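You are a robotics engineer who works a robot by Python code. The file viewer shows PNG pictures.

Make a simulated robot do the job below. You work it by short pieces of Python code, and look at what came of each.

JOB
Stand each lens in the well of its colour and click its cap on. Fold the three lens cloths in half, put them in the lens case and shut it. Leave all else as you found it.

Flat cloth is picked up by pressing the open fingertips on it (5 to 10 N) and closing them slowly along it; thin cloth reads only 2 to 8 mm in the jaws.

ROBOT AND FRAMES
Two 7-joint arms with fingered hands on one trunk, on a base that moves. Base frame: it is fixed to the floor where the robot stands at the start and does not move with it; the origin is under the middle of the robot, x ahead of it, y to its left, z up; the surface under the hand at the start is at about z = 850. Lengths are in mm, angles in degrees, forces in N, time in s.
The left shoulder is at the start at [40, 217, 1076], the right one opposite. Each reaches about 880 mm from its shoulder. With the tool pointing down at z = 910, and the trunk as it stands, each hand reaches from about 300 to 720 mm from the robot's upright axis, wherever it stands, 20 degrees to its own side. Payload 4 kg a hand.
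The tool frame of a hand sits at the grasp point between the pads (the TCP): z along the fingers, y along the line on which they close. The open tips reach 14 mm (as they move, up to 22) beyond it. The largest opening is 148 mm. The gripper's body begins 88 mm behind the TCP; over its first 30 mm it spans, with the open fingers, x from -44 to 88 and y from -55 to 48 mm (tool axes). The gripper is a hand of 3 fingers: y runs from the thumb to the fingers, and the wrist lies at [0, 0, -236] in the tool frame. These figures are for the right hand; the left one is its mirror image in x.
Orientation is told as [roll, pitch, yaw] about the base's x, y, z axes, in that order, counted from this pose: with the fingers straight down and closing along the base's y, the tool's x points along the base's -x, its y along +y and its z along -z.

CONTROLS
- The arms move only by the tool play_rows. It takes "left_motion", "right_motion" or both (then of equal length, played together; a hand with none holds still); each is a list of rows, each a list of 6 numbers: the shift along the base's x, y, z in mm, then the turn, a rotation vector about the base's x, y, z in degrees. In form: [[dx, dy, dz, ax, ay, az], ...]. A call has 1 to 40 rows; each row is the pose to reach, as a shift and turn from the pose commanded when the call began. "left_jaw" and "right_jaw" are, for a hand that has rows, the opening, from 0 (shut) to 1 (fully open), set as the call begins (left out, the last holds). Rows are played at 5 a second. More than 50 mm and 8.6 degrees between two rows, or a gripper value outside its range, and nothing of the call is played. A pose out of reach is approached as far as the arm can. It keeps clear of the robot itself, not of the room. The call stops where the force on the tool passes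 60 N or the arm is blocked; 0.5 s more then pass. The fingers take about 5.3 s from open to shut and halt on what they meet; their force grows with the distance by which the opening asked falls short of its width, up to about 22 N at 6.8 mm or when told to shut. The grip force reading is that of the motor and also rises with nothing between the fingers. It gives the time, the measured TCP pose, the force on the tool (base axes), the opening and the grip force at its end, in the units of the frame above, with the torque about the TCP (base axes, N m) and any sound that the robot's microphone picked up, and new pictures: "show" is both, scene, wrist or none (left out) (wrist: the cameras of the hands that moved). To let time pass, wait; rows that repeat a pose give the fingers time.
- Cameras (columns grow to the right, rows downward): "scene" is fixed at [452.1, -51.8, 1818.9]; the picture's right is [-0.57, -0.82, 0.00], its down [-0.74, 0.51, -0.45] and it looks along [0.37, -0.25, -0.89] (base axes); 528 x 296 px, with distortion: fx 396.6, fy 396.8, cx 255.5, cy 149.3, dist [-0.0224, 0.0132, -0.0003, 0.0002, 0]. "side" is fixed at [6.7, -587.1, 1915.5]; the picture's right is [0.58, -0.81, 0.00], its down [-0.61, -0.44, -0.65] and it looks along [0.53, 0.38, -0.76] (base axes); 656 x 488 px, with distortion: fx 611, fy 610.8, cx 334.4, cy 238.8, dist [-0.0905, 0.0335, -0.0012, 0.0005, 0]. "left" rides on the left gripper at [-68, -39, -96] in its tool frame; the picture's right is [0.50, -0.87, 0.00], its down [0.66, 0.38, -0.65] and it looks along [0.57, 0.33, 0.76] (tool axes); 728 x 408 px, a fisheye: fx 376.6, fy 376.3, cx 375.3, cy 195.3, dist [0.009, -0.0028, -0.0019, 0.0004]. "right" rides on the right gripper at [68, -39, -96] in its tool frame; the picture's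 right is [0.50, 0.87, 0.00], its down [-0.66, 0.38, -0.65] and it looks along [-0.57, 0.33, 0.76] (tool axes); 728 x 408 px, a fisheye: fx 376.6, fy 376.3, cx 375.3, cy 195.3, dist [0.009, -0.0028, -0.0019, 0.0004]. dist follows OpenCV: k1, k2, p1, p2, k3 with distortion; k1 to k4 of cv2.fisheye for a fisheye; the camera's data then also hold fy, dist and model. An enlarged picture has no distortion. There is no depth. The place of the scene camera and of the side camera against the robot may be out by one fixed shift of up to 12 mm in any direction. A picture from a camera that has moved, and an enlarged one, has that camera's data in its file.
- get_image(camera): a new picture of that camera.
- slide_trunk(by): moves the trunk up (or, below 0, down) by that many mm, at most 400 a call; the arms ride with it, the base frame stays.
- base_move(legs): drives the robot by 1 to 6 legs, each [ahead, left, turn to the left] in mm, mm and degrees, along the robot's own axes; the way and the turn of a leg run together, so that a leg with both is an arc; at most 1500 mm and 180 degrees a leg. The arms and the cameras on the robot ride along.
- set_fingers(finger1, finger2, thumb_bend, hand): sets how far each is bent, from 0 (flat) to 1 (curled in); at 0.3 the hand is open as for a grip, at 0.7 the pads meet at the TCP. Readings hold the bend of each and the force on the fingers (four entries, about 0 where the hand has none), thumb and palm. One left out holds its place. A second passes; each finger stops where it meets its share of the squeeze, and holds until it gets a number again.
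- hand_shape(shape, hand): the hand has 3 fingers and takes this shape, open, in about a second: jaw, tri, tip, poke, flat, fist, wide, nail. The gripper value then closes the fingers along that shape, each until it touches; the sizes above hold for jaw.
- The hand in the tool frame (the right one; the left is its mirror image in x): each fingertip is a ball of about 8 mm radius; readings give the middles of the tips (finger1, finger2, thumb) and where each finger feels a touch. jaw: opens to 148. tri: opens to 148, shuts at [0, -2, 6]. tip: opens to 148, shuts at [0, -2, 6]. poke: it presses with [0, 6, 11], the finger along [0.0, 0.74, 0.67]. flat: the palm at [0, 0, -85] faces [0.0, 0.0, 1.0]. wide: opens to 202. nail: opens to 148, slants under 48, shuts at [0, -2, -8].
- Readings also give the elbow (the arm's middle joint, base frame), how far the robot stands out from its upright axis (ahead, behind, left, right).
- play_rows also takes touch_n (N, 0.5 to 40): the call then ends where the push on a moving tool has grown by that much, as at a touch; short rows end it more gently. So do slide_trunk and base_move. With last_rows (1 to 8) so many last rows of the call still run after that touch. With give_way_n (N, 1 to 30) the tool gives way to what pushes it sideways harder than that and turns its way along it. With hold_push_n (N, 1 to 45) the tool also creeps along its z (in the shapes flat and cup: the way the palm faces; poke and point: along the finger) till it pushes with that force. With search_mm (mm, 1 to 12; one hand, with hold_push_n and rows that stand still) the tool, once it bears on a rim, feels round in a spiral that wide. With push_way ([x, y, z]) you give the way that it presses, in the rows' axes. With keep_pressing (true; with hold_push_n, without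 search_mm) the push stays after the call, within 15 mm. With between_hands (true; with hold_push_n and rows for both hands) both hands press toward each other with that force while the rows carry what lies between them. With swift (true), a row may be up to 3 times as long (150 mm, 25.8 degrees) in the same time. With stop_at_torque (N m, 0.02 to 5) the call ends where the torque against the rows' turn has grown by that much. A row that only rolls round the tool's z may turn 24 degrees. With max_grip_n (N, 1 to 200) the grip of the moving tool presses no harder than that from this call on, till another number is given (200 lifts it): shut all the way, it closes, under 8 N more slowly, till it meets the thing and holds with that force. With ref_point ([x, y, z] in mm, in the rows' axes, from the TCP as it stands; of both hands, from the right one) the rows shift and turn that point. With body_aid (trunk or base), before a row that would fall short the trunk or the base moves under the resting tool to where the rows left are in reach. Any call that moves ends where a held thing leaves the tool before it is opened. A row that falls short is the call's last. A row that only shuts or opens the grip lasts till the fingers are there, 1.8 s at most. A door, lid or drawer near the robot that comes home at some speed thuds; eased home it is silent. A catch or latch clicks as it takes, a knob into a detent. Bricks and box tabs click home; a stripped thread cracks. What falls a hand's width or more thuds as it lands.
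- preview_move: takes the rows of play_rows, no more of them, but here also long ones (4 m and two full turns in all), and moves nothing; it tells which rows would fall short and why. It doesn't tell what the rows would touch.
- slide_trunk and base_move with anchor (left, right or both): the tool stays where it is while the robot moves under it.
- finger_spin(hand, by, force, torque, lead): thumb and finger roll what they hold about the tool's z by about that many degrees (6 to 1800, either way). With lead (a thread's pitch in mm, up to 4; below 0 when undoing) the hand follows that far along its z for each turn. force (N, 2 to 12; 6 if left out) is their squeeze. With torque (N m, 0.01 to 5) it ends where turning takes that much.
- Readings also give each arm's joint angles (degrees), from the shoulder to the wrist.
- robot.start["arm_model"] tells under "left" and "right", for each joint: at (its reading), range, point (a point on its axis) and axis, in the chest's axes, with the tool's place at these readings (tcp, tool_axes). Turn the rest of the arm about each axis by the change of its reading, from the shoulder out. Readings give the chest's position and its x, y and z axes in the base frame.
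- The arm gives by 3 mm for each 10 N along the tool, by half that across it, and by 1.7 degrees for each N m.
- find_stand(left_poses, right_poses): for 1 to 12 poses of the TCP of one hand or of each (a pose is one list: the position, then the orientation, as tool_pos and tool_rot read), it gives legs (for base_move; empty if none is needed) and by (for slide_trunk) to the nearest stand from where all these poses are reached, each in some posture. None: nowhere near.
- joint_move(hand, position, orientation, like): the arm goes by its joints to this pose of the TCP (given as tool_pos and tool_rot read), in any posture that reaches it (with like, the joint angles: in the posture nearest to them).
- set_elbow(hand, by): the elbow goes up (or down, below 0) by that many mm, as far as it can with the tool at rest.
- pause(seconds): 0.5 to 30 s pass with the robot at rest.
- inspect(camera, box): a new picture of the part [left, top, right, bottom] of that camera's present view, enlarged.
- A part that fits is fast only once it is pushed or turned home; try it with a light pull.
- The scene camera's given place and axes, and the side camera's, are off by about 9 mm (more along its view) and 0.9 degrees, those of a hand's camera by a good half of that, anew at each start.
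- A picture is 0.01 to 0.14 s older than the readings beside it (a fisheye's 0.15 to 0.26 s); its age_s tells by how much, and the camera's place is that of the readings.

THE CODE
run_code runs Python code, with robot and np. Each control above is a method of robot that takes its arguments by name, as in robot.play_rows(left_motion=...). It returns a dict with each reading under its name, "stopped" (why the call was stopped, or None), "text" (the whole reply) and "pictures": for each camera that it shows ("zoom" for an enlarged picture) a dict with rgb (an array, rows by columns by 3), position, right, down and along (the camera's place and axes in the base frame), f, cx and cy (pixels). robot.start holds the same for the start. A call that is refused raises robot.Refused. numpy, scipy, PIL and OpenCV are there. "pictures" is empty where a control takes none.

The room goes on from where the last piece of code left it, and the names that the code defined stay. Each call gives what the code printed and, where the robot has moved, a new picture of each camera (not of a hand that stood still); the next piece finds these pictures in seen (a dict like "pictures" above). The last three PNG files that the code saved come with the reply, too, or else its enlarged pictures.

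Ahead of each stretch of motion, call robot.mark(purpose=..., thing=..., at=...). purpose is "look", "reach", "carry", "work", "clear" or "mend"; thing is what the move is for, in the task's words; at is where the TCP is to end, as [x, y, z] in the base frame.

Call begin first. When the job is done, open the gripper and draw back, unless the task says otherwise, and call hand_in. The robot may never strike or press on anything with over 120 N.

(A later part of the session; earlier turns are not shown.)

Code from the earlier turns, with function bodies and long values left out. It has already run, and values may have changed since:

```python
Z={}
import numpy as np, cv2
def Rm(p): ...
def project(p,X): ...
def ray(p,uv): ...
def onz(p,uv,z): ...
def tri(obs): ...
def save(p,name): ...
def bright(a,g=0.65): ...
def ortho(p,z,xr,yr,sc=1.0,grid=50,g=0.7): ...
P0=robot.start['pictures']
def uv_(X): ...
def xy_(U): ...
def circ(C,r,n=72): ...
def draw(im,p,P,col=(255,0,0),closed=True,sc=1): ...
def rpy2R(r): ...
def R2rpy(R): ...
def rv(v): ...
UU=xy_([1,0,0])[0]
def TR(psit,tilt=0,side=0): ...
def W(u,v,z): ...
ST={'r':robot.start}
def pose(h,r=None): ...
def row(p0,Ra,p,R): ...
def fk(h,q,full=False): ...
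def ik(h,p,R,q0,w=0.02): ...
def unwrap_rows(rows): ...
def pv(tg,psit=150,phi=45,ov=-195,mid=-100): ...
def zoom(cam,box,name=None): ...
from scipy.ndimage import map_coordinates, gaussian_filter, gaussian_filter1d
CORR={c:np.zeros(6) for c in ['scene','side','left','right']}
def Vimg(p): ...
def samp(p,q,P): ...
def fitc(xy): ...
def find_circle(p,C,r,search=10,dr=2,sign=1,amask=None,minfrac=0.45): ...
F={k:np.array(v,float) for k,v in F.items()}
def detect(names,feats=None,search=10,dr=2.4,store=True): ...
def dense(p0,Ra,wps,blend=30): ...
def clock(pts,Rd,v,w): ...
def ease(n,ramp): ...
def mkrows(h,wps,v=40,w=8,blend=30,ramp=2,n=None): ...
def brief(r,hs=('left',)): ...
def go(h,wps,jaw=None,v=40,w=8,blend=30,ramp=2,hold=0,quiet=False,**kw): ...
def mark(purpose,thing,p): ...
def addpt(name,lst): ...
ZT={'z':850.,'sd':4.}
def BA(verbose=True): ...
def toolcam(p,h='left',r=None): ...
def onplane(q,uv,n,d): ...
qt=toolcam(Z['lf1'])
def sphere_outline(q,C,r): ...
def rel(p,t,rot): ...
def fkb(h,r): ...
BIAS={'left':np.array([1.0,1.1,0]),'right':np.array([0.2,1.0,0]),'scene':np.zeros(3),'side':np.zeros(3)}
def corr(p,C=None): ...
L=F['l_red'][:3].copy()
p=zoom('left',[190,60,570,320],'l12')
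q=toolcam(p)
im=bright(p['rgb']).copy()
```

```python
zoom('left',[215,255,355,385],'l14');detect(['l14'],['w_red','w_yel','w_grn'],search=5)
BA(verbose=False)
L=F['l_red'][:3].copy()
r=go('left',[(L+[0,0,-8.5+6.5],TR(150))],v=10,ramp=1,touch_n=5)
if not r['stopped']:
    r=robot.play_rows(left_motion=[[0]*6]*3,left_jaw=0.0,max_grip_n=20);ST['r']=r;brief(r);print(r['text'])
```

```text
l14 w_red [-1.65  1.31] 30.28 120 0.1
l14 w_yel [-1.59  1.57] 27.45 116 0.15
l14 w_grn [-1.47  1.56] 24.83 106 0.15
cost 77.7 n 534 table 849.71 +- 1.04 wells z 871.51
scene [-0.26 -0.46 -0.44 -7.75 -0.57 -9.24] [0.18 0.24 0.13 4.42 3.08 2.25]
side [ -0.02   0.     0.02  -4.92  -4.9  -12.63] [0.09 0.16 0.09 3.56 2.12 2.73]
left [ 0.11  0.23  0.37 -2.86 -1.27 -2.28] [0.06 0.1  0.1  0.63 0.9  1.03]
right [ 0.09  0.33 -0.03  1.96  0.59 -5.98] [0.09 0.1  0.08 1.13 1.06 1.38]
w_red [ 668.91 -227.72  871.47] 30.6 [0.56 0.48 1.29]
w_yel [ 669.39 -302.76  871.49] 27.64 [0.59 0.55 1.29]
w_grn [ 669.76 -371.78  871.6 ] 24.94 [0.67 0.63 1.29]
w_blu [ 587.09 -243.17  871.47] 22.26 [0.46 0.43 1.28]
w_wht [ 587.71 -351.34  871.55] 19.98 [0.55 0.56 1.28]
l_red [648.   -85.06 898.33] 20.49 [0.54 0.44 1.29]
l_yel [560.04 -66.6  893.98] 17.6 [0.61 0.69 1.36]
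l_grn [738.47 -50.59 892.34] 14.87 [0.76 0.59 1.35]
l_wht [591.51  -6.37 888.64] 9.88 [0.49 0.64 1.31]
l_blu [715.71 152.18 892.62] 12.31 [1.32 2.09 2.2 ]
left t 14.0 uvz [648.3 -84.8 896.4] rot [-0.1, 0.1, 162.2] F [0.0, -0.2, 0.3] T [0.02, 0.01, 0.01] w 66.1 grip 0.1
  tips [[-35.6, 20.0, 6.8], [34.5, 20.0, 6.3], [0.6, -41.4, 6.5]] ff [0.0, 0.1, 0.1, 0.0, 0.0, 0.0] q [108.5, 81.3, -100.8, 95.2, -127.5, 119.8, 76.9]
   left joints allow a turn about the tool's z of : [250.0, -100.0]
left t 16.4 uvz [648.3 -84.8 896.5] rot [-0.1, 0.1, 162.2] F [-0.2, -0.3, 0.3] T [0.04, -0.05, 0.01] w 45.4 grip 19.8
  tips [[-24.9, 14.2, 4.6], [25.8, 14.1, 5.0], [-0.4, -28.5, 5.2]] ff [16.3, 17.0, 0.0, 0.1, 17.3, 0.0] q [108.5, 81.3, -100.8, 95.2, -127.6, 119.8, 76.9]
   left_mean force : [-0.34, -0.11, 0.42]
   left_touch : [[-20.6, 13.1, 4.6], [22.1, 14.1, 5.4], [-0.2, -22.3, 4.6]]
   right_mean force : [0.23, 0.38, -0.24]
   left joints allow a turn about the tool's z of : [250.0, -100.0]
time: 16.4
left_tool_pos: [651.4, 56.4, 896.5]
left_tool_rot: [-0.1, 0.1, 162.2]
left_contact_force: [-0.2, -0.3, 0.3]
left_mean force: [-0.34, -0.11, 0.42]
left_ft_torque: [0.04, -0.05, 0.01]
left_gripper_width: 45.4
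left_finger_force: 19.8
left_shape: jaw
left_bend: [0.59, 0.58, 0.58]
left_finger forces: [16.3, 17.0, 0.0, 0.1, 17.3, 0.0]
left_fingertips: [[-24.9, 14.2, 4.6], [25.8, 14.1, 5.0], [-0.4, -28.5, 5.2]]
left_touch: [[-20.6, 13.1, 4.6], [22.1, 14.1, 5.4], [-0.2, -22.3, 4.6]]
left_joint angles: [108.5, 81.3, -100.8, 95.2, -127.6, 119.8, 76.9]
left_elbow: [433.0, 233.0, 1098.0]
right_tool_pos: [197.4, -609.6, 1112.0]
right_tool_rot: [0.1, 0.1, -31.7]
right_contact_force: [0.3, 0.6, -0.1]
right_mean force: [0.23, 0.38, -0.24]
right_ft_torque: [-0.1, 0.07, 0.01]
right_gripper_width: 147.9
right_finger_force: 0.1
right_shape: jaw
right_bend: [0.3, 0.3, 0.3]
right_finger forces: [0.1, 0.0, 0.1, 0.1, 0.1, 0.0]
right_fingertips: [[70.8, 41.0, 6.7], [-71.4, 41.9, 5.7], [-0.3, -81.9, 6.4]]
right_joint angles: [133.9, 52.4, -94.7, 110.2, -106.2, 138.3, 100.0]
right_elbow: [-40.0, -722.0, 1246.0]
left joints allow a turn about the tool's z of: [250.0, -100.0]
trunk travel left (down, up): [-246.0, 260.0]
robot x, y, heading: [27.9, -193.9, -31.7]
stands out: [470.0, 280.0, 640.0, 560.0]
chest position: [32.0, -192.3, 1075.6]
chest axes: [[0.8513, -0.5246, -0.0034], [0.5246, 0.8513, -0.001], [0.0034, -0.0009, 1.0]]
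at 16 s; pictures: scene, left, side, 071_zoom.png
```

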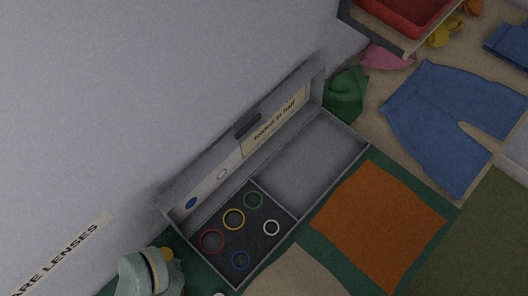

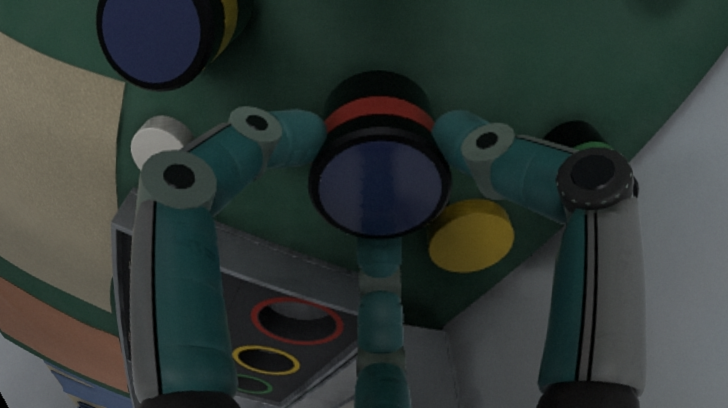

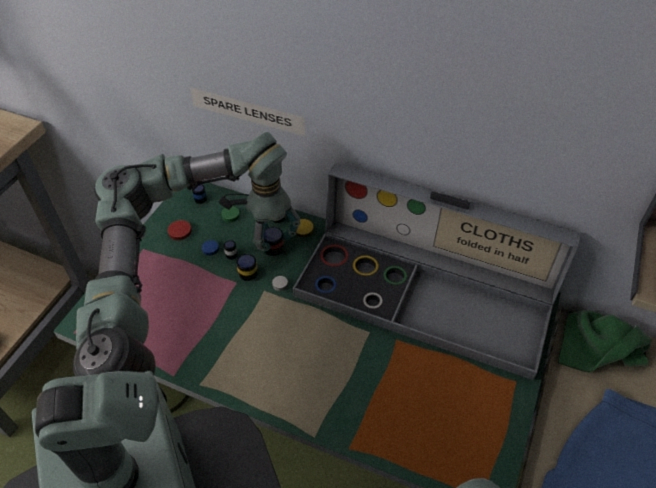

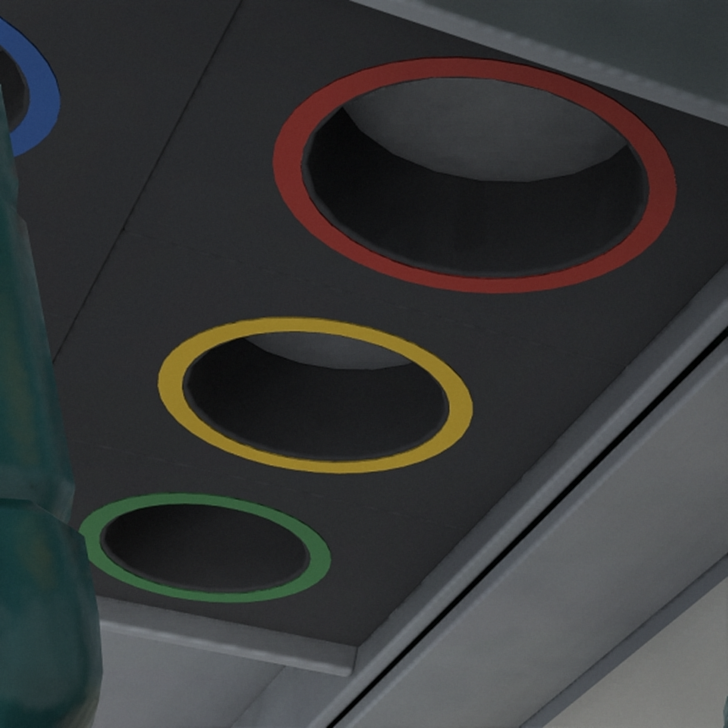

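```python
def held_top(k,name,box=(280,70,480,270),z0=None):
    "centre of a held lens' glass, in base frame, using its known radius"
    p=zoom('left',box,name);t,R=pose('left');C=t+[0,0,2] if z0 is None else np.r_[t[:2],z0]
    o=find_circle(p,C,F[k][3],search=8,dr=1.6)
    q=corr(p);X=q['position']+(o['C']-q['position'])*(F[k][3]-0.1)/o['r']
    print('glass r',round(o['r'],2),o['n'],'top-TCP (uvz)',uv_(X-t)[0].round(2),'tool',(R.T@(X-t)).round(2));return X
X=held_top('l_red','l15')
p=Z['l15'];t,R=pose('left')
im=bright(p['rgb']).copy();q=corr(p)
for rr,z in [(24.4,850)]: draw(im,q,circ([X[0],X[1],z],rr),(255,255,0))
save(im,'a.png')
Wr=F['w_red'][:3]
mark('carry','red lens',[Wr[0],Wr[1],899])
r=go('left',[(t+[0,0,45],TR(150),18),(W(655,-205,942),TR(150),25),(np.r_[Wr[:2],938],TR(150),8),(np.r_[Wr[:2],924],TR(150))],v=30,hold=2)
X2=held_top('l_red','l16')
```

```text
glass r 20.47 120 top-TCP (uvz) [-0.43 -0.55  2.4 ] tool [-0.09  0.68 -2.4 ]
left t 19.3 uvz [ 669.3 -228.3  924.1] rot [0.4, -0.3, 162.6] F [-0.2, 0.0, -1.5] T [0.0, -0.05, 0.01] w 45.4 grip 20.0
  tips [[-24.9, 14.2, 4.6], [25.8, 14.1, 5.0], [-0.4, -28.5, 5.2]] ff [16.4, 17.1, 0.1, 0.0, 17.4, 0.0] q [104.8, 59.9, -97.0, 80.3, -123.9, 119.4, 84.0]
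   left_mean force : [-0.33, -0.06, -1.5]
   left_touch : [[-20.5, 13.5, 4.8], [21.8, 13.3, 5.8], [0.5, -23.7, 5.7]]
   right_mean force : [0.54, -0.07, -0.36]
   left joints allow a turn about the tool's z of : [260.0, -110.0]
glass r 20.45 120 top-TCP (uvz) [-0.27 -0.65  2.28] tool [ 0.07  0.72 -2.28]
at 19 s; pictures: scene, left, side, a.png
```

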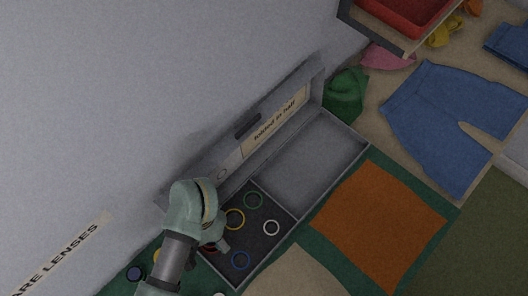

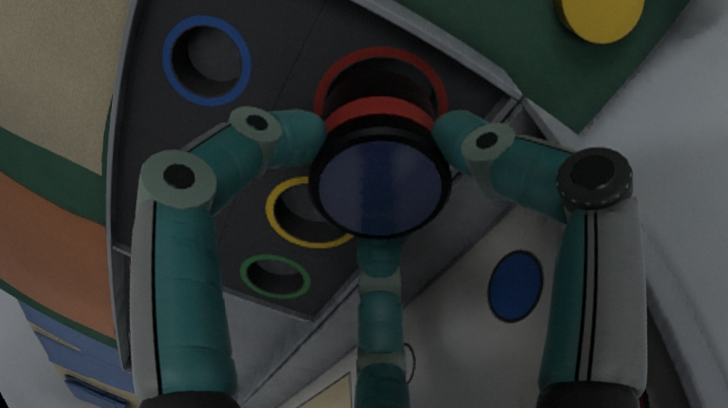

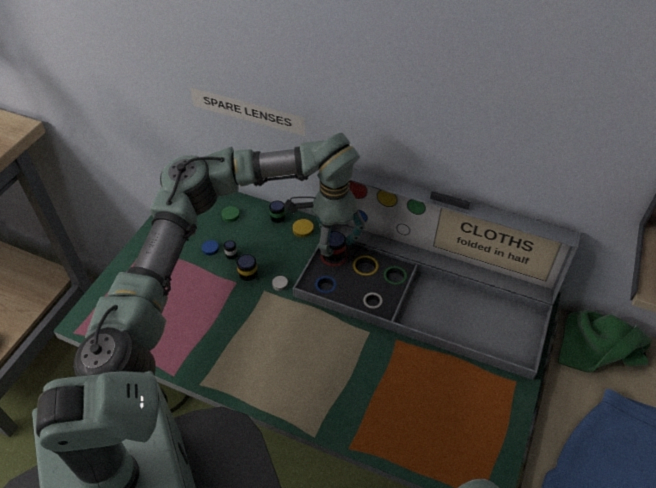

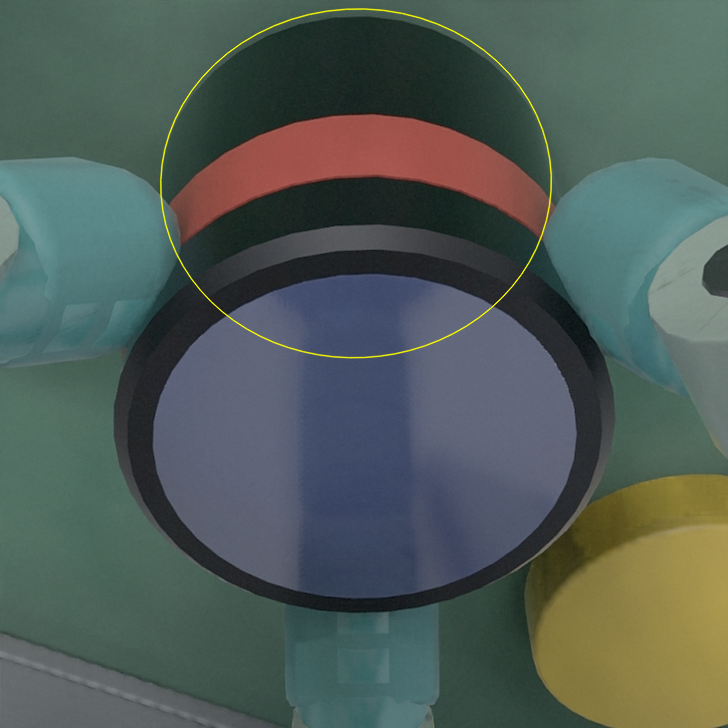

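```python
zoom('left',[150,5,260,115],'l17');zoom('left',[225,165,375,315],'l18');zoom('left',[300,30,460,190],'l19')
detect(['l17'],['w_blu'],search=4);detect(['l18'],['w_yel','w_grn'],search=4)
def arc_fixed(p,C,r,a0,half,sign=1,win=2.5):
    "centre of a circle of known radius from the arc facing base angle a0"
    q=corr(p);C=np.array(C,float);a=np.radians(a0+np.linspace(-half,half,60));D=np.c_[np.cos(a),np.sin(a),0*a]
    for w in (win,1.0):
        t=np.arange(-w-.6,w+.61,0.05);pr=np.nan_to_num(samp(p,q,C+(r+t)[None,:,None]*D[:,None,:]))
        g=-sign*gaussian_filter1d(pr,4,axis=1,order=1);g[:,np.abs(t)>w]=0;e=t[g.argmax(1)];m=g.max(1)>0.4*np.median(g.max(1))
        for th in (1.0,0.5,0.3):
            d=np.linalg.lstsq(D[m,:2],e[m],rcond=None)[0];m2=np.abs(e-D[:,:2]@d)<th
            if m2.sum()>10: m=m2
        C[:2]+=d
    return C,int(m.sum()),float((e-D[:,:2]@d)[m].std())
C,n,sd=arc_fixed(Z['l19'],F['w_red'][:3],F['w_red'][3]-0.15,132.4,75);print('red ring',uv_(C).round(2),n,sd,'lens',uv_(X2).round(2))
BA(verbose=False)
p=zoom('side',[305,222,375,275],'s16')
save(bright(Z['l19']['rgb']),'a.png');save(bright(p['rgb']),'b.png')
```

```text
l17 w_blu [0.87 0.94] 21.92 120 0.04
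l18 w_yel [-0.04  1.26] 27.36 77 0.07
l18 w_grn [-0.12  1.66] 24.67 120 0.09
red ring [[ 669.21 -227.5   871.47]] 60 0.11425835608429162 lens [[ 669.01 -229.    926.38]]
cost 82.3 n 552 table 849.63 +- 1.06 wells z 871.24
scene [ -0.25  -0.48  -0.46  -7.7   -0.83 -10.  ] [0.18 0.24 0.13 4.4  3.05 2.21]
side [-2.000e-02 -1.000e-02 -0.000e+00 -4.590e+00 -4.920e+00 -1.374e+01] [0.09 0.15 0.09 3.54 2.11 2.66]
left [ 0.13  0.25  0.34 -2.82 -1.12 -2.63] [0.06 0.09 0.09 0.59 0.9  1.02]
right [ 0.09  0.33 -0.05  1.73  0.58 -6.17] [0.09 0.1  0.08 1.13 1.07 1.37]
w_red [ 669.29 -227.66  871.21] 30.64 [0.52 0.43 1.3 ]
w_yel [ 669.82 -302.77  871.22] 27.68 [0.55 0.49 1.3 ]
w_grn [ 670.23 -371.88  871.33] 24.96 [0.61 0.56 1.3 ]
w_blu [ 587.4  -243.16  871.18] 22.28 [0.42 0.38 1.29]
w_wht [ 588.07 -351.45  871.28] 20.0 [0.51 0.51 1.3 ]
l_red [648.24 -84.85 898.13] 20.51 [0.51 0.41 1.3 ]
l_yel [560.15 -66.46 893.81] 17.62 [0.6  0.68 1.37]
l_grn [738.85 -50.27 892.08] 14.89 [0.71 0.55 1.36]
l_wht [591.62  -6.16 888.46] 9.9 [0.48 0.62 1.32]
l_blu [715.72 152.48 892.69] 12.32 [1.29 2.08 2.21]
at 19 s; pictures: a.png, b.png
```

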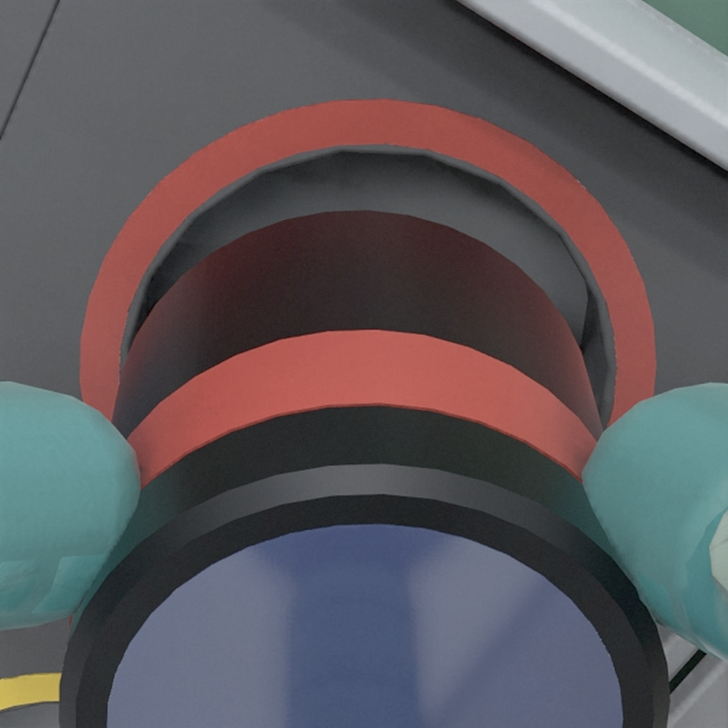

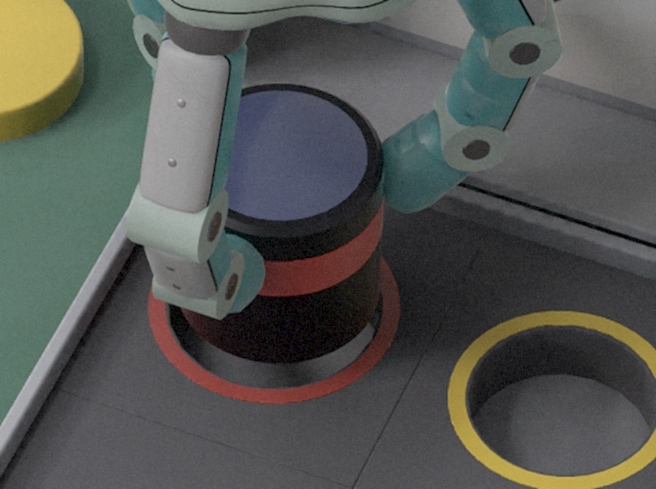

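```python
t,R=pose('left');c=F['w_red'][:2]-(X2[:2]-t[:2])
r=go('left',[(np.r_[c,919],TR(150),2),(np.r_[c,896],TR(150))],v=5,ramp=1,touch_n=4)
```

```text
STOPPED stopped in row 7 (left hand): the force on the tool changed by as much as was asked; the commanded pose now lies on the row's line, as far along as the tool got
left t 21.3 uvz [ 668.5 -226.9  900.8] rot [-0.1, 0.1, 162.2] F [-0.5, 1.0, -0.4] T [-0.1, -0.04, 0.01] w 45.4 grip 20.0
  tips [[-24.9, 14.2, 4.6], [25.8, 14.1, 5.0], [-0.4, -28.5, 5.2]] ff [16.5, 18.0, 0.0, 0.0, 18.4, 0.0] q [101.5, 60.9, -96.1, 82.3, -124.0, 116.1, 86.5]
   left_touch : [[-19.5, 13.5, 5.3], [22.5, 11.9, 5.0], [-0.4, -24.1, 5.3]]
   left joints allow a turn about the tool's z of : [260.0, -110.0]
   stopped in row 7 (left hand) : the force on the tool changed by as much as was asked; the commanded pose now lies on the row's line, as far along as the tool got
at 21 s; pictures: scene, left, side
```

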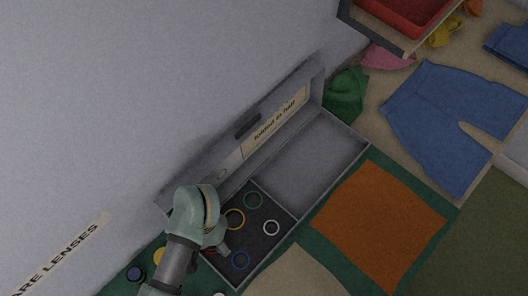

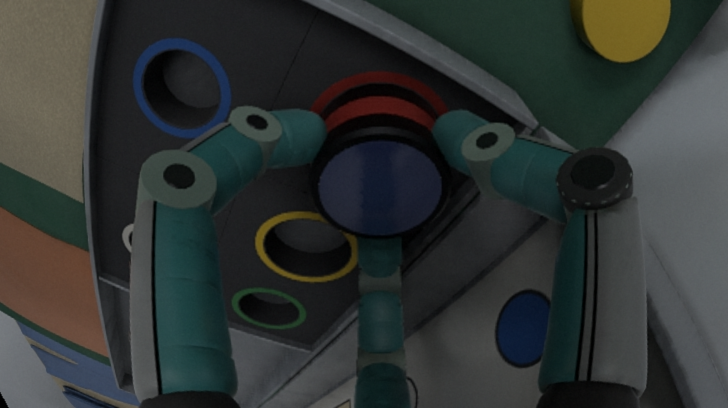

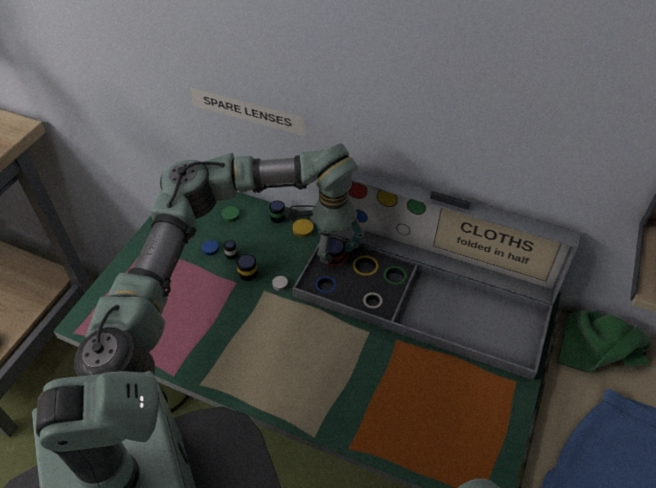

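```python
def go(h,wps,jaw=None,v=40,w=8,blend=30,ramp=2,hold=0,lead=0,quiet=False,**kw):
    rows=mkrows(h,wps,v,w,blend,ramp);rows=[[0.]*6]*lead+rows+[rows[-1]]*hold
    a={h+'_motion':rows}
    if jaw is not None: a[h+'_jaw']=float(np.clip(jaw/148.,0,1))
    r=robot.play_rows(**a,**kw);ST['r']=r
    if not quiet: brief(r,(h,))
    return r
def brief(r,hs=('left',)):
    if r.get('stopped'): print('STOPPED',r['stopped'])
    for h in hs:
        p,R=pose(h,r)
        print(h,'t',r['time'],'uvz',uv_(p)[0].round(1),'rot',r[h+'_tool_rot'],'F',r[h+'_contact_force'],'T',r[h+'_ft_torque'],'w',r[h+'_gripper_width'],'grip',r[h+'_finger_force'])
        print('  tips',r[h+'_fingertips'],'ff',r[h+'_finger forces'],'q',r[h+'_joint angles'], r.get(h+'_touch',''))
    known=('tool_pos','tool_rot','contact_force','ft_torque','gripper_width','finger_force','shape','bend','finger forces','fingertips','joint angles','elbow','touch')
    for k in r:
        if k in('stopped','text','time','pictures','trunk travel left (down, up)','robot x, y, heading','stands out','chest position','chest axes') or 'joints allow' in k or k.startswith('stopped in'): continue
        if any(k==a+'_'+b for a in('left','right') for b in known): continue
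        if 'mean force' in k and k.split('_')[0] not in hs: continue
        print('  ',k,':',r[k])
def grip(h,n=20,rows=2,**kw):
    r=robot.play_rows(**{h+'_motion':[[0.]*6]*rows,h+'_jaw':0.0},max_grip_n=n,**kw);ST['r']=r;brief(r,(h,));return r
for k in F:
    if k.startswith('l_'): F['old_'+k]=F[k].copy()
LENS={k[6:]:F.pop(k) for k in list(F) if k.startswith('old_')}
t,R=pose('left');L=LENS['yel'][:3]
mark('clear','red lens',t+[0,0,36])
r=go('left',[(t+[0,0,38],TR(150),14),(W(640,-190,940),TR(150))],jaw=58,lead=1,v=35,ramp=1.5,quiet=True) if False else None
mark('reach','yellow lens',L+[0,0,-2])
r=go('left',[(t+[0,0,40],TR(150),14),(L+[0,0,42],TR(150),16),(L+[0,0,-2],TR(150))],jaw=58,lead=1,v=35,hold=1)
zoom('left',[280,70,480,270],'l20');detect(['l20'],['l_yel'],search=5,store=False)
```

```text
Traceback (most recent call last):
  File "code33", line 23, in <module>
    for k in F:
             ^
RuntimeError: dictionary changed size during iteration
at 21 s; pictures: none, as the robot has not moved
```

```python
for k in list(F):
    if k.startswith('old_'): F.pop(k)
t,R=pose('left');L=F['l_yel'][:3].copy()
mark('reach','yellow lens',L+[0,0,-2])
r=go('left',[(t+[0,0,40],TR(150),14),(L+[0,0,42],TR(150),16),(L+[0,0,-2],TR(150))],jaw=58,lead=1,v=35,hold=1)
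zoom('left',[280,70,480,270],'l20');detect(['l20'],['l_yel'],search=5,store=False)
```

```text
left t 24.5 uvz [560.5 -66.7 891.5] rot [-0.1, 0.1, 162.2] F [-0.5, -0.3, 0.4] T [0.02, -0.09, 0.03] w 58.8 grip 0.0
  tips [[-31.8, 18.6, 4.7], [31.9, 18.4, 5.7], [-0.3, -36.4, 6.2]] ff [0.1, 0.0, 0.0, 0.1, 0.0, 0.1] q [109.2, 91.1, -98.3, 117.0, -128.9, 124.0, 86.8] 
l20 l_yel [-4.51  2.72] 16.42 120 0.03
at 25 s; pictures: scene, left, side, 086_zoom.png
```

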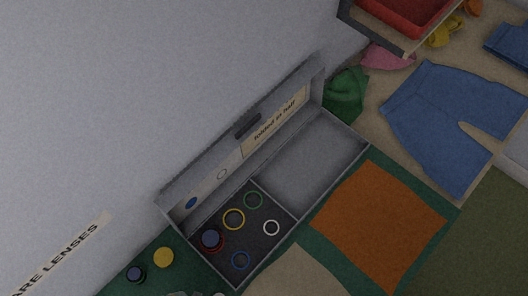

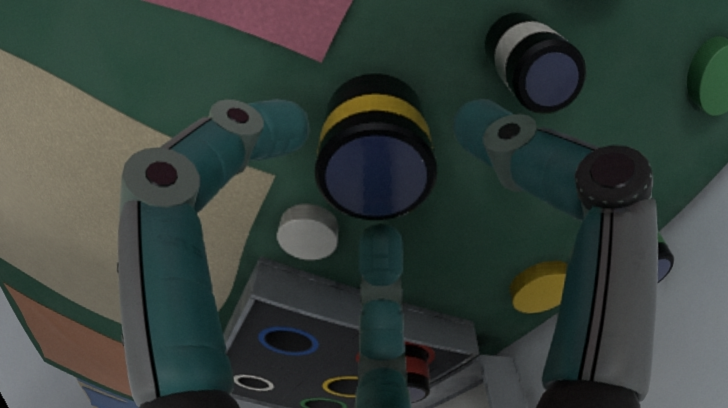

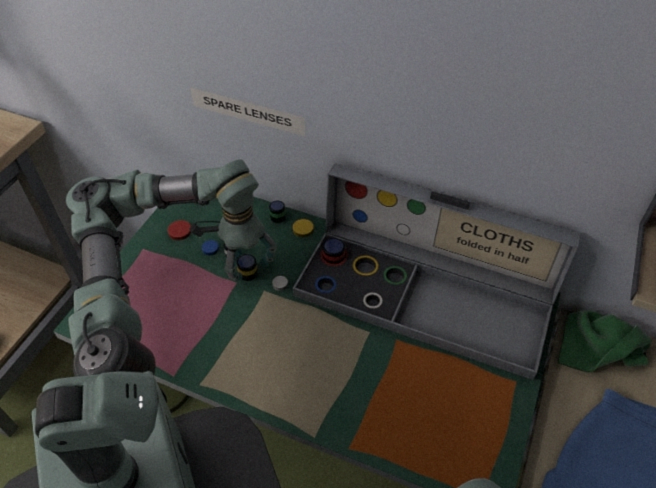

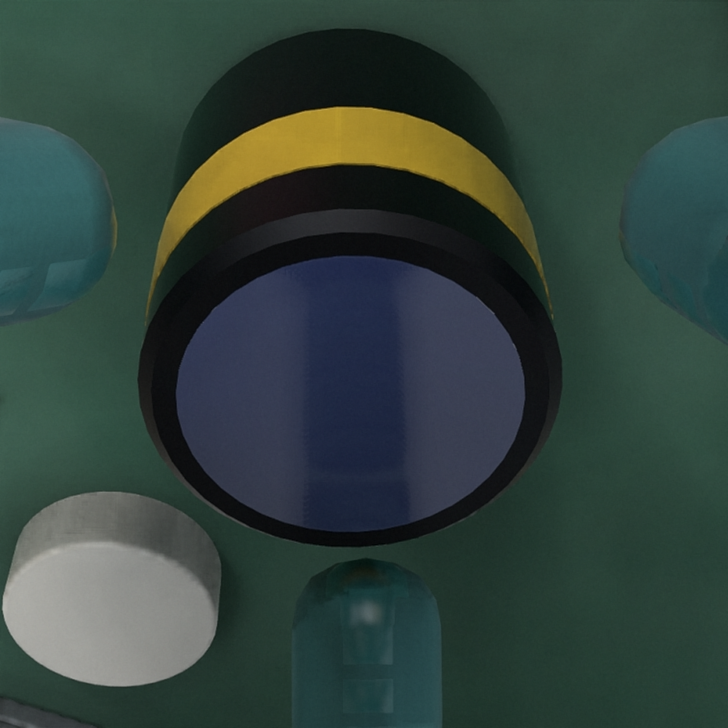

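```python
r=grip('left')
X=held_top('l_yel','l21')
qs=corr(dict(P0['side'],cam='side'))
for uv in [(42,122),(45,130),(85,290),(0,110)]:
    print(uv,uv_(onplane(qs,uv,UU,775)).round())
p=zoom('side',[0,90,160,400],'s17');save(bright(p['rgb']),'a.png')
print(uv_(np.array(r['left_elbow'],float)))
```

```text
left t 26.1 uvz [560.4 -66.6 891.5] rot [-0.1, 0.1, 162.2] F [-0.7, -0.4, 0.5] T [0.07, -0.11, 0.02] w 39.8 grip 17.4
  tips [[-24.2, 12.7, 5.0], [22.6, 12.2, 5.2], [-0.2, -24.7, 5.0]] ff [13.7, 14.2, 0.1, 0.0, 13.4, 0.0] q [109.2, 91.2, -98.3, 117.0, -128.8, 123.9, 86.8] [[-18.9, 11.5, 4.7], [18.9, 11.4, 4.5], [0.3, -19.5, 5.4]]
   left_mean force : [-0.46, -0.17, 0.54]
glass r 17.63 120 top-TCP (uvz) [-1.22 -0.38  2.61] tool [-0.86  0.93 -2.61]
(42, 122) [[775. 705. 883.]]
(45, 130) [[775. 708. 854.]]
(85, 290) [[775. 900. -16.]]
(0, 110) [[775. 867. 878.]]
[[ 436.3801807   182.55228809 1079.        ]]
at 26 s; pictures: scene, left, side, a.png
```

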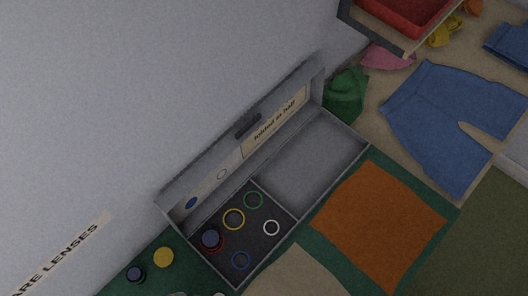

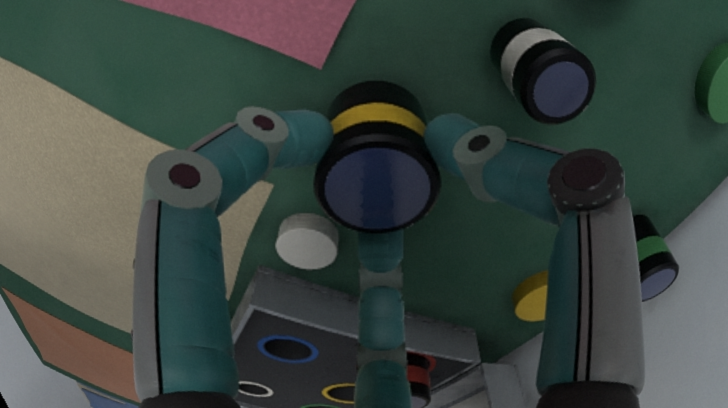

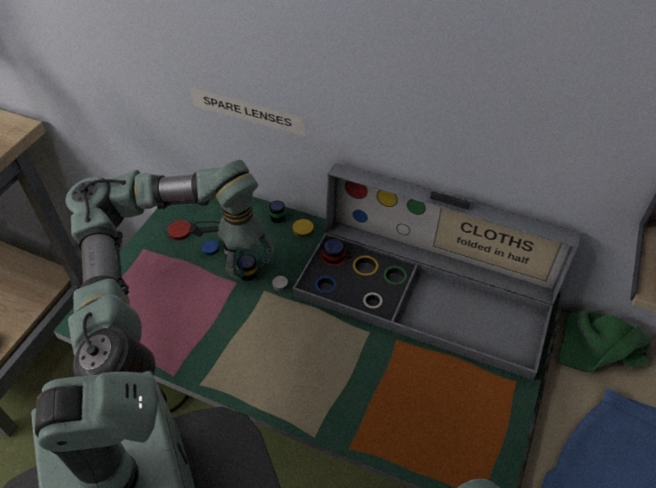

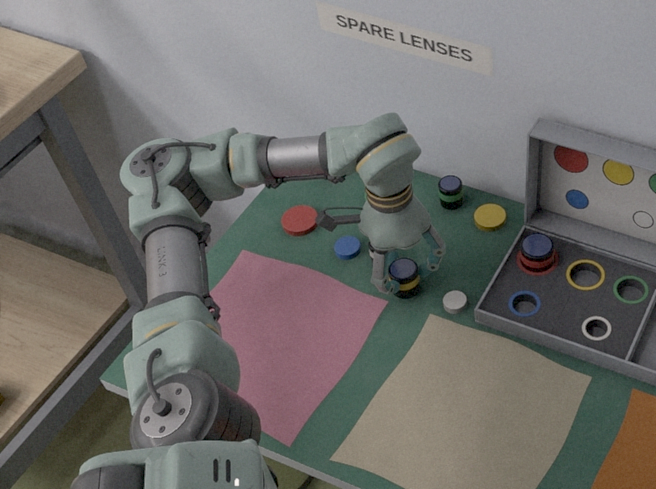

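```python
def foot(name,k,a0=132.4,H=None):
    p=Z[name];q=corr(p);f=F[k];H=H or f[2]-849.7
    best=None
    for dz in (0,):
        o=find_circle(p,f[:3],f[3],search=8,dr=1.6)
    X=q['position']+(o['C']-q['position'])*(f[3]-0.1)/o['r']
    C,n,sd=arc_fixed(p,X-[0,0,H-1.4],f[3]+3.9,a0,50,sign=-1)
    print(name,'foot-top (uv)',uv_(C-X)[0].round(2),n,round(sd,2));return C,X
foot('l13','l_red');foot('l15','l_red');foot('l20','l_yel');foot('l21','l_yel');
```

```text
l13 foot-top (uv) [  0.22  -0.35 -47.03] 24 0.04
l15 foot-top (uv) [ -0.    -0.1  -47.03] 60 0.03
l20 foot-top (uv) [-1.000e-02 -7.000e-02 -4.271e+01] 60 0.03
l21 foot-top (uv) [  0.    -0.2  -42.71] 60 0.04
at 26 s; pictures: none, as the robot has not moved
```

```python
def place_lens(k,X,via,Rp,name,lift=45):
    t,R=pose('left');off=R.T@(X-t)      # lens top in the tool frame
    H=F['l_'+k][2]-849.7;Wl=F['w_'+k][:3]
    def tcp(zbot): return np.r_[Wl[:2],zbot+H]-Rp@off
    mark('carry',name,tcp(854))
    zc=849.7+lift
    wps=[(t+[0,0,lift],R,18)]+[(np.r_[W(u,v,0)[:2],tcp(zc+2)[2]],Rp,25) for u,v in via]+[(tcp(zc-2),Rp,10),(tcp(877),Rp)]
    r=go('left',wps,v=35,quiet=True)
    if r['stopped']: brief(r);return r
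    print('hover err',(pose('left')[0]-tcp(877)).round(1))
    r=go('left',[(tcp(873),Rp,2),(tcp(851),Rp)],v=5,ramp=1,touch_n=4)
    print('foot z',round((pose('left')[0]+Rp@off)[2]-H,1));return r
r=place_lens('yel',X,[(610,-260)],TR(150),'yellow lens')
```

```text
hover err [-0.  -0.4  0.1]
STOPPED stopped in row 7 (left hand): the force on the tool changed by as much as was asked; the commanded pose now lies on the row's line, as far along as the tool got
left t 31.1 uvz [ 671.6 -302.4  896.4] rot [0.0, 0.0, 162.7] F [-0.9, 0.1, 0.0] T [-0.08, -0.07, 0.0] w 39.9 grip 19.9
  tips [[-23.1, 14.4, 5.2], [22.6, 12.2, 5.2], [-0.2, -24.7, 5.0]] ff [17.9, 18.2, 0.1, 0.0, 16.2, 0.1] q [99.2, 49.7, -95.1, 72.3, -122.9, 114.4, 89.0] [[-18.8, 11.0, 5.2], [19.2, 11.1, 5.3], [-0.1, -20.1, 4.7]]
foot z 854.9
at 31 s; pictures: scene, left, side
```

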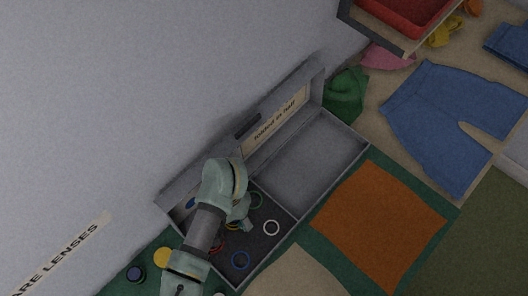

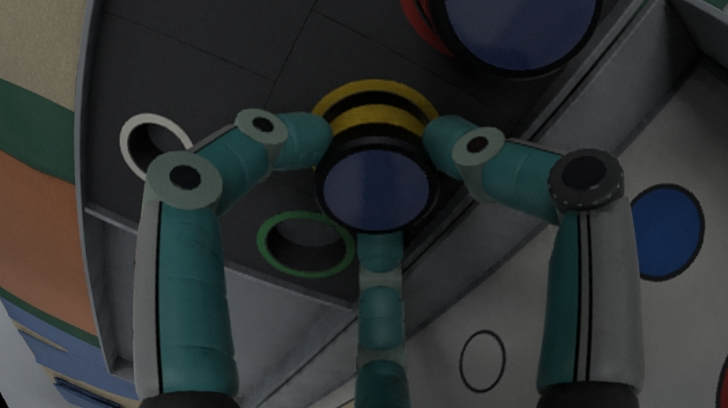

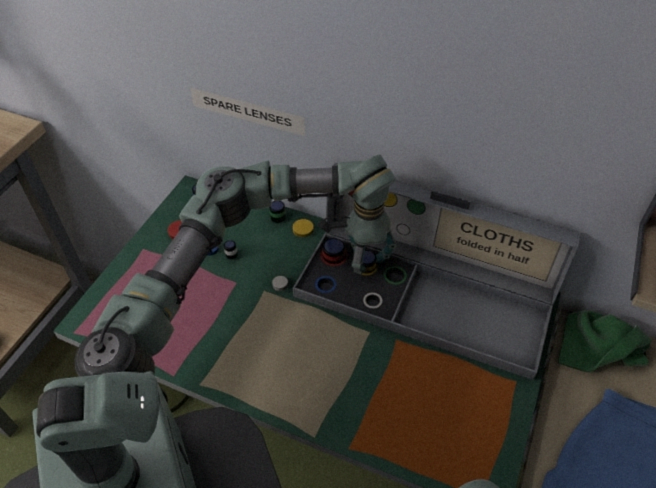

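```python
pf=dict(seen['left']);pf['cam']='left';qt=toolcam(pf)
for w in (10,11.5): print('thumb knuckle',onplane(qt,(587,173),[1,0,0],-w).round(1),'distal',onplane(qt,(479,144),[1,0,0],-w+1.5).round(1))
t,R=pose('left');L=F['l_grn'][:3].copy();Rg=TR(150,12)
G=L+[0,0,-8.8]-Rg[:,2]*5.3      # TCP so that the tips' middle lies on the lens axis, 8.8 below its top
mark('reach','green lens',G)
r=go('left',[(t+[0,0,40],TR(150),14),(W(660,-125,940),TR(150,7),35),(G+[0,0,40]-UU*8,Rg,12),(G+[0,0,27]-UU*3,Rg)],jaw=51,lead=1,v=35,hold=3)
zoom('left',[280,40,480,240],'l22');detect(['l22'],['l_grn'],search=5)
p=zoom('side',[235,150,325,235],'s18');save(bright(p['rgb']),'a.png')
```

```text
thumb knuckle [-10.  -56.1 -39.3] distal [ -8.5 -35.7 -11.3]
thumb knuckle [-11.5 -55.6 -40.8] distal [-10.  -35.8 -13.3]
left t 35.2 uvz [734.5 -49.7 914.7] rot [-5.8, 10.3, 161.5] F [-0.5, -0.5, -0.1] T [0.07, -0.1, 0.05] w 52.9 grip 0.0
  tips [[-29.0, 15.6, 4.6], [28.2, 17.3, 6.7], [-0.5, -32.8, 4.6]] ff [0.0, 0.0, 0.0, 0.0, 0.0, 0.0] q [108.5, 80.9, -98.7, 83.7, -132.8, 111.4, 69.4] 
   left_mean force : [-0.26, -0.42, 0.0]
l22 l_grn [0.27 0.01] 14.83 120 0.04
at 35 s; pictures: scene, left, side, a.png
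```

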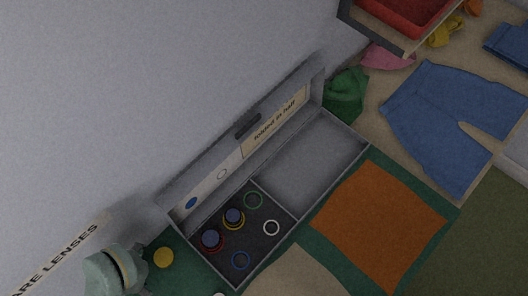

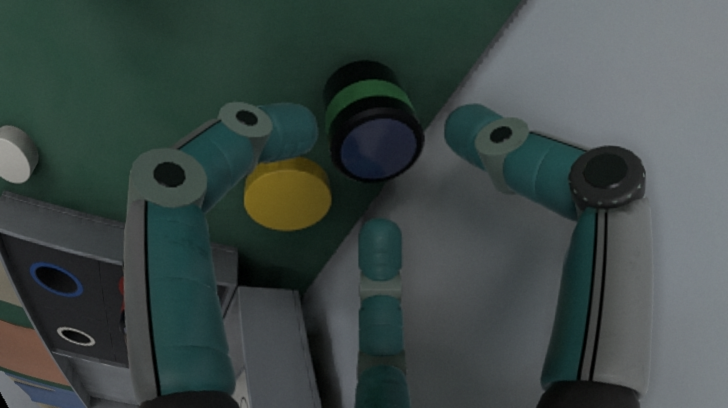

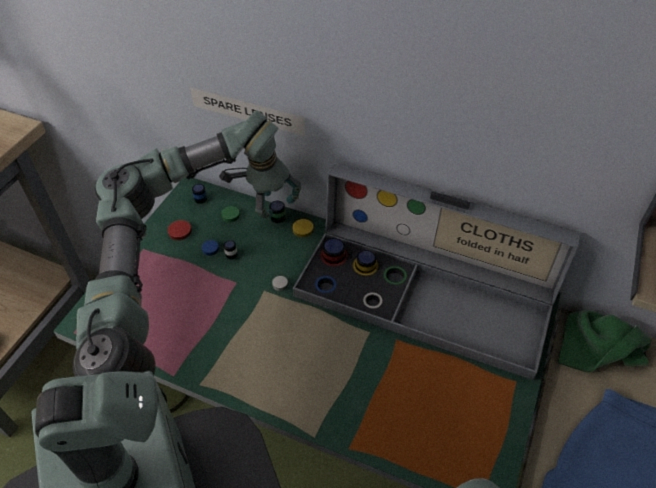

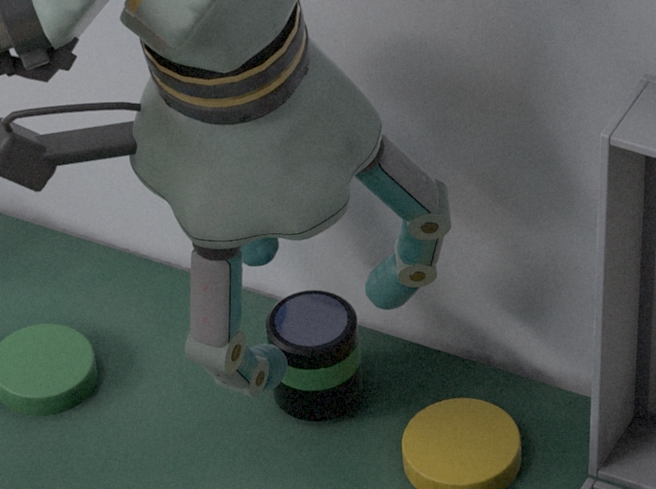

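```python
zoom('left',[230,140,345,245],'l23');zoom('side',[155,175,265,265],'s19');zoom('scene',[145,238,185,278],'c8')
r=go('left',[(G+[0,0,14],Rg,5),(G,Rg)],v=5,ramp=1,touch_n=4)
if not r['stopped']:
    r=grip('left',rows=3)
    p=zoom('left',[280,70,480,270],'l24')
    C,X=foot('l24','l_grn');print(uv_(X).round(2))
```

```text
left t 37.0 uvz [738.1 -50.6 888.6] rot [-6.2, 10.3, 161.9] F [0.0, 0.5, 0.1] T [-0.09, -0.01, 0.02] w 52.9 grip 0.0
  tips [[-29.0, 15.6, 4.6], [28.2, 17.3, 6.7], [-0.5, -32.8, 4.6]] ff [0.0, 0.0, 0.0, 0.0, 0.0, 0.1] q [104.4, 81.0, -98.7, 83.9, -130.8, 105.8, 73.2] 
left t 39.0 uvz [738.1 -50.6 888.5] rot [-6.2, 10.3, 161.9] F [-0.2, 0.0, 0.2] T [-0.04, 0.0, 0.02] w 35.9 grip 19.8
  tips [[-21.5, 12.0, 5.4], [21.5, 12.0, 5.6], [0.5, -23.5, 5.5]] ff [16.5, 17.6, 0.0, 0.0, 17.0, 0.0] q [104.4, 81.0, -98.7, 83.9, -130.8, 105.8, 73.2] [[-17.0, 10.0, 5.7], [16.6, 8.6, 4.2], [0.1, -18.2, 4.0]]
   left_mean force : [-0.14, 0.01, 0.18]
l24 foot-top (uv) [  1.49  -0.22 -40.98] 60 0.04
[[737.62 -49.93 893.89]]
at 39 s; pictures: scene, left, side, 100_zoom.png, 101_zoom.png, 104_zoom.png
```

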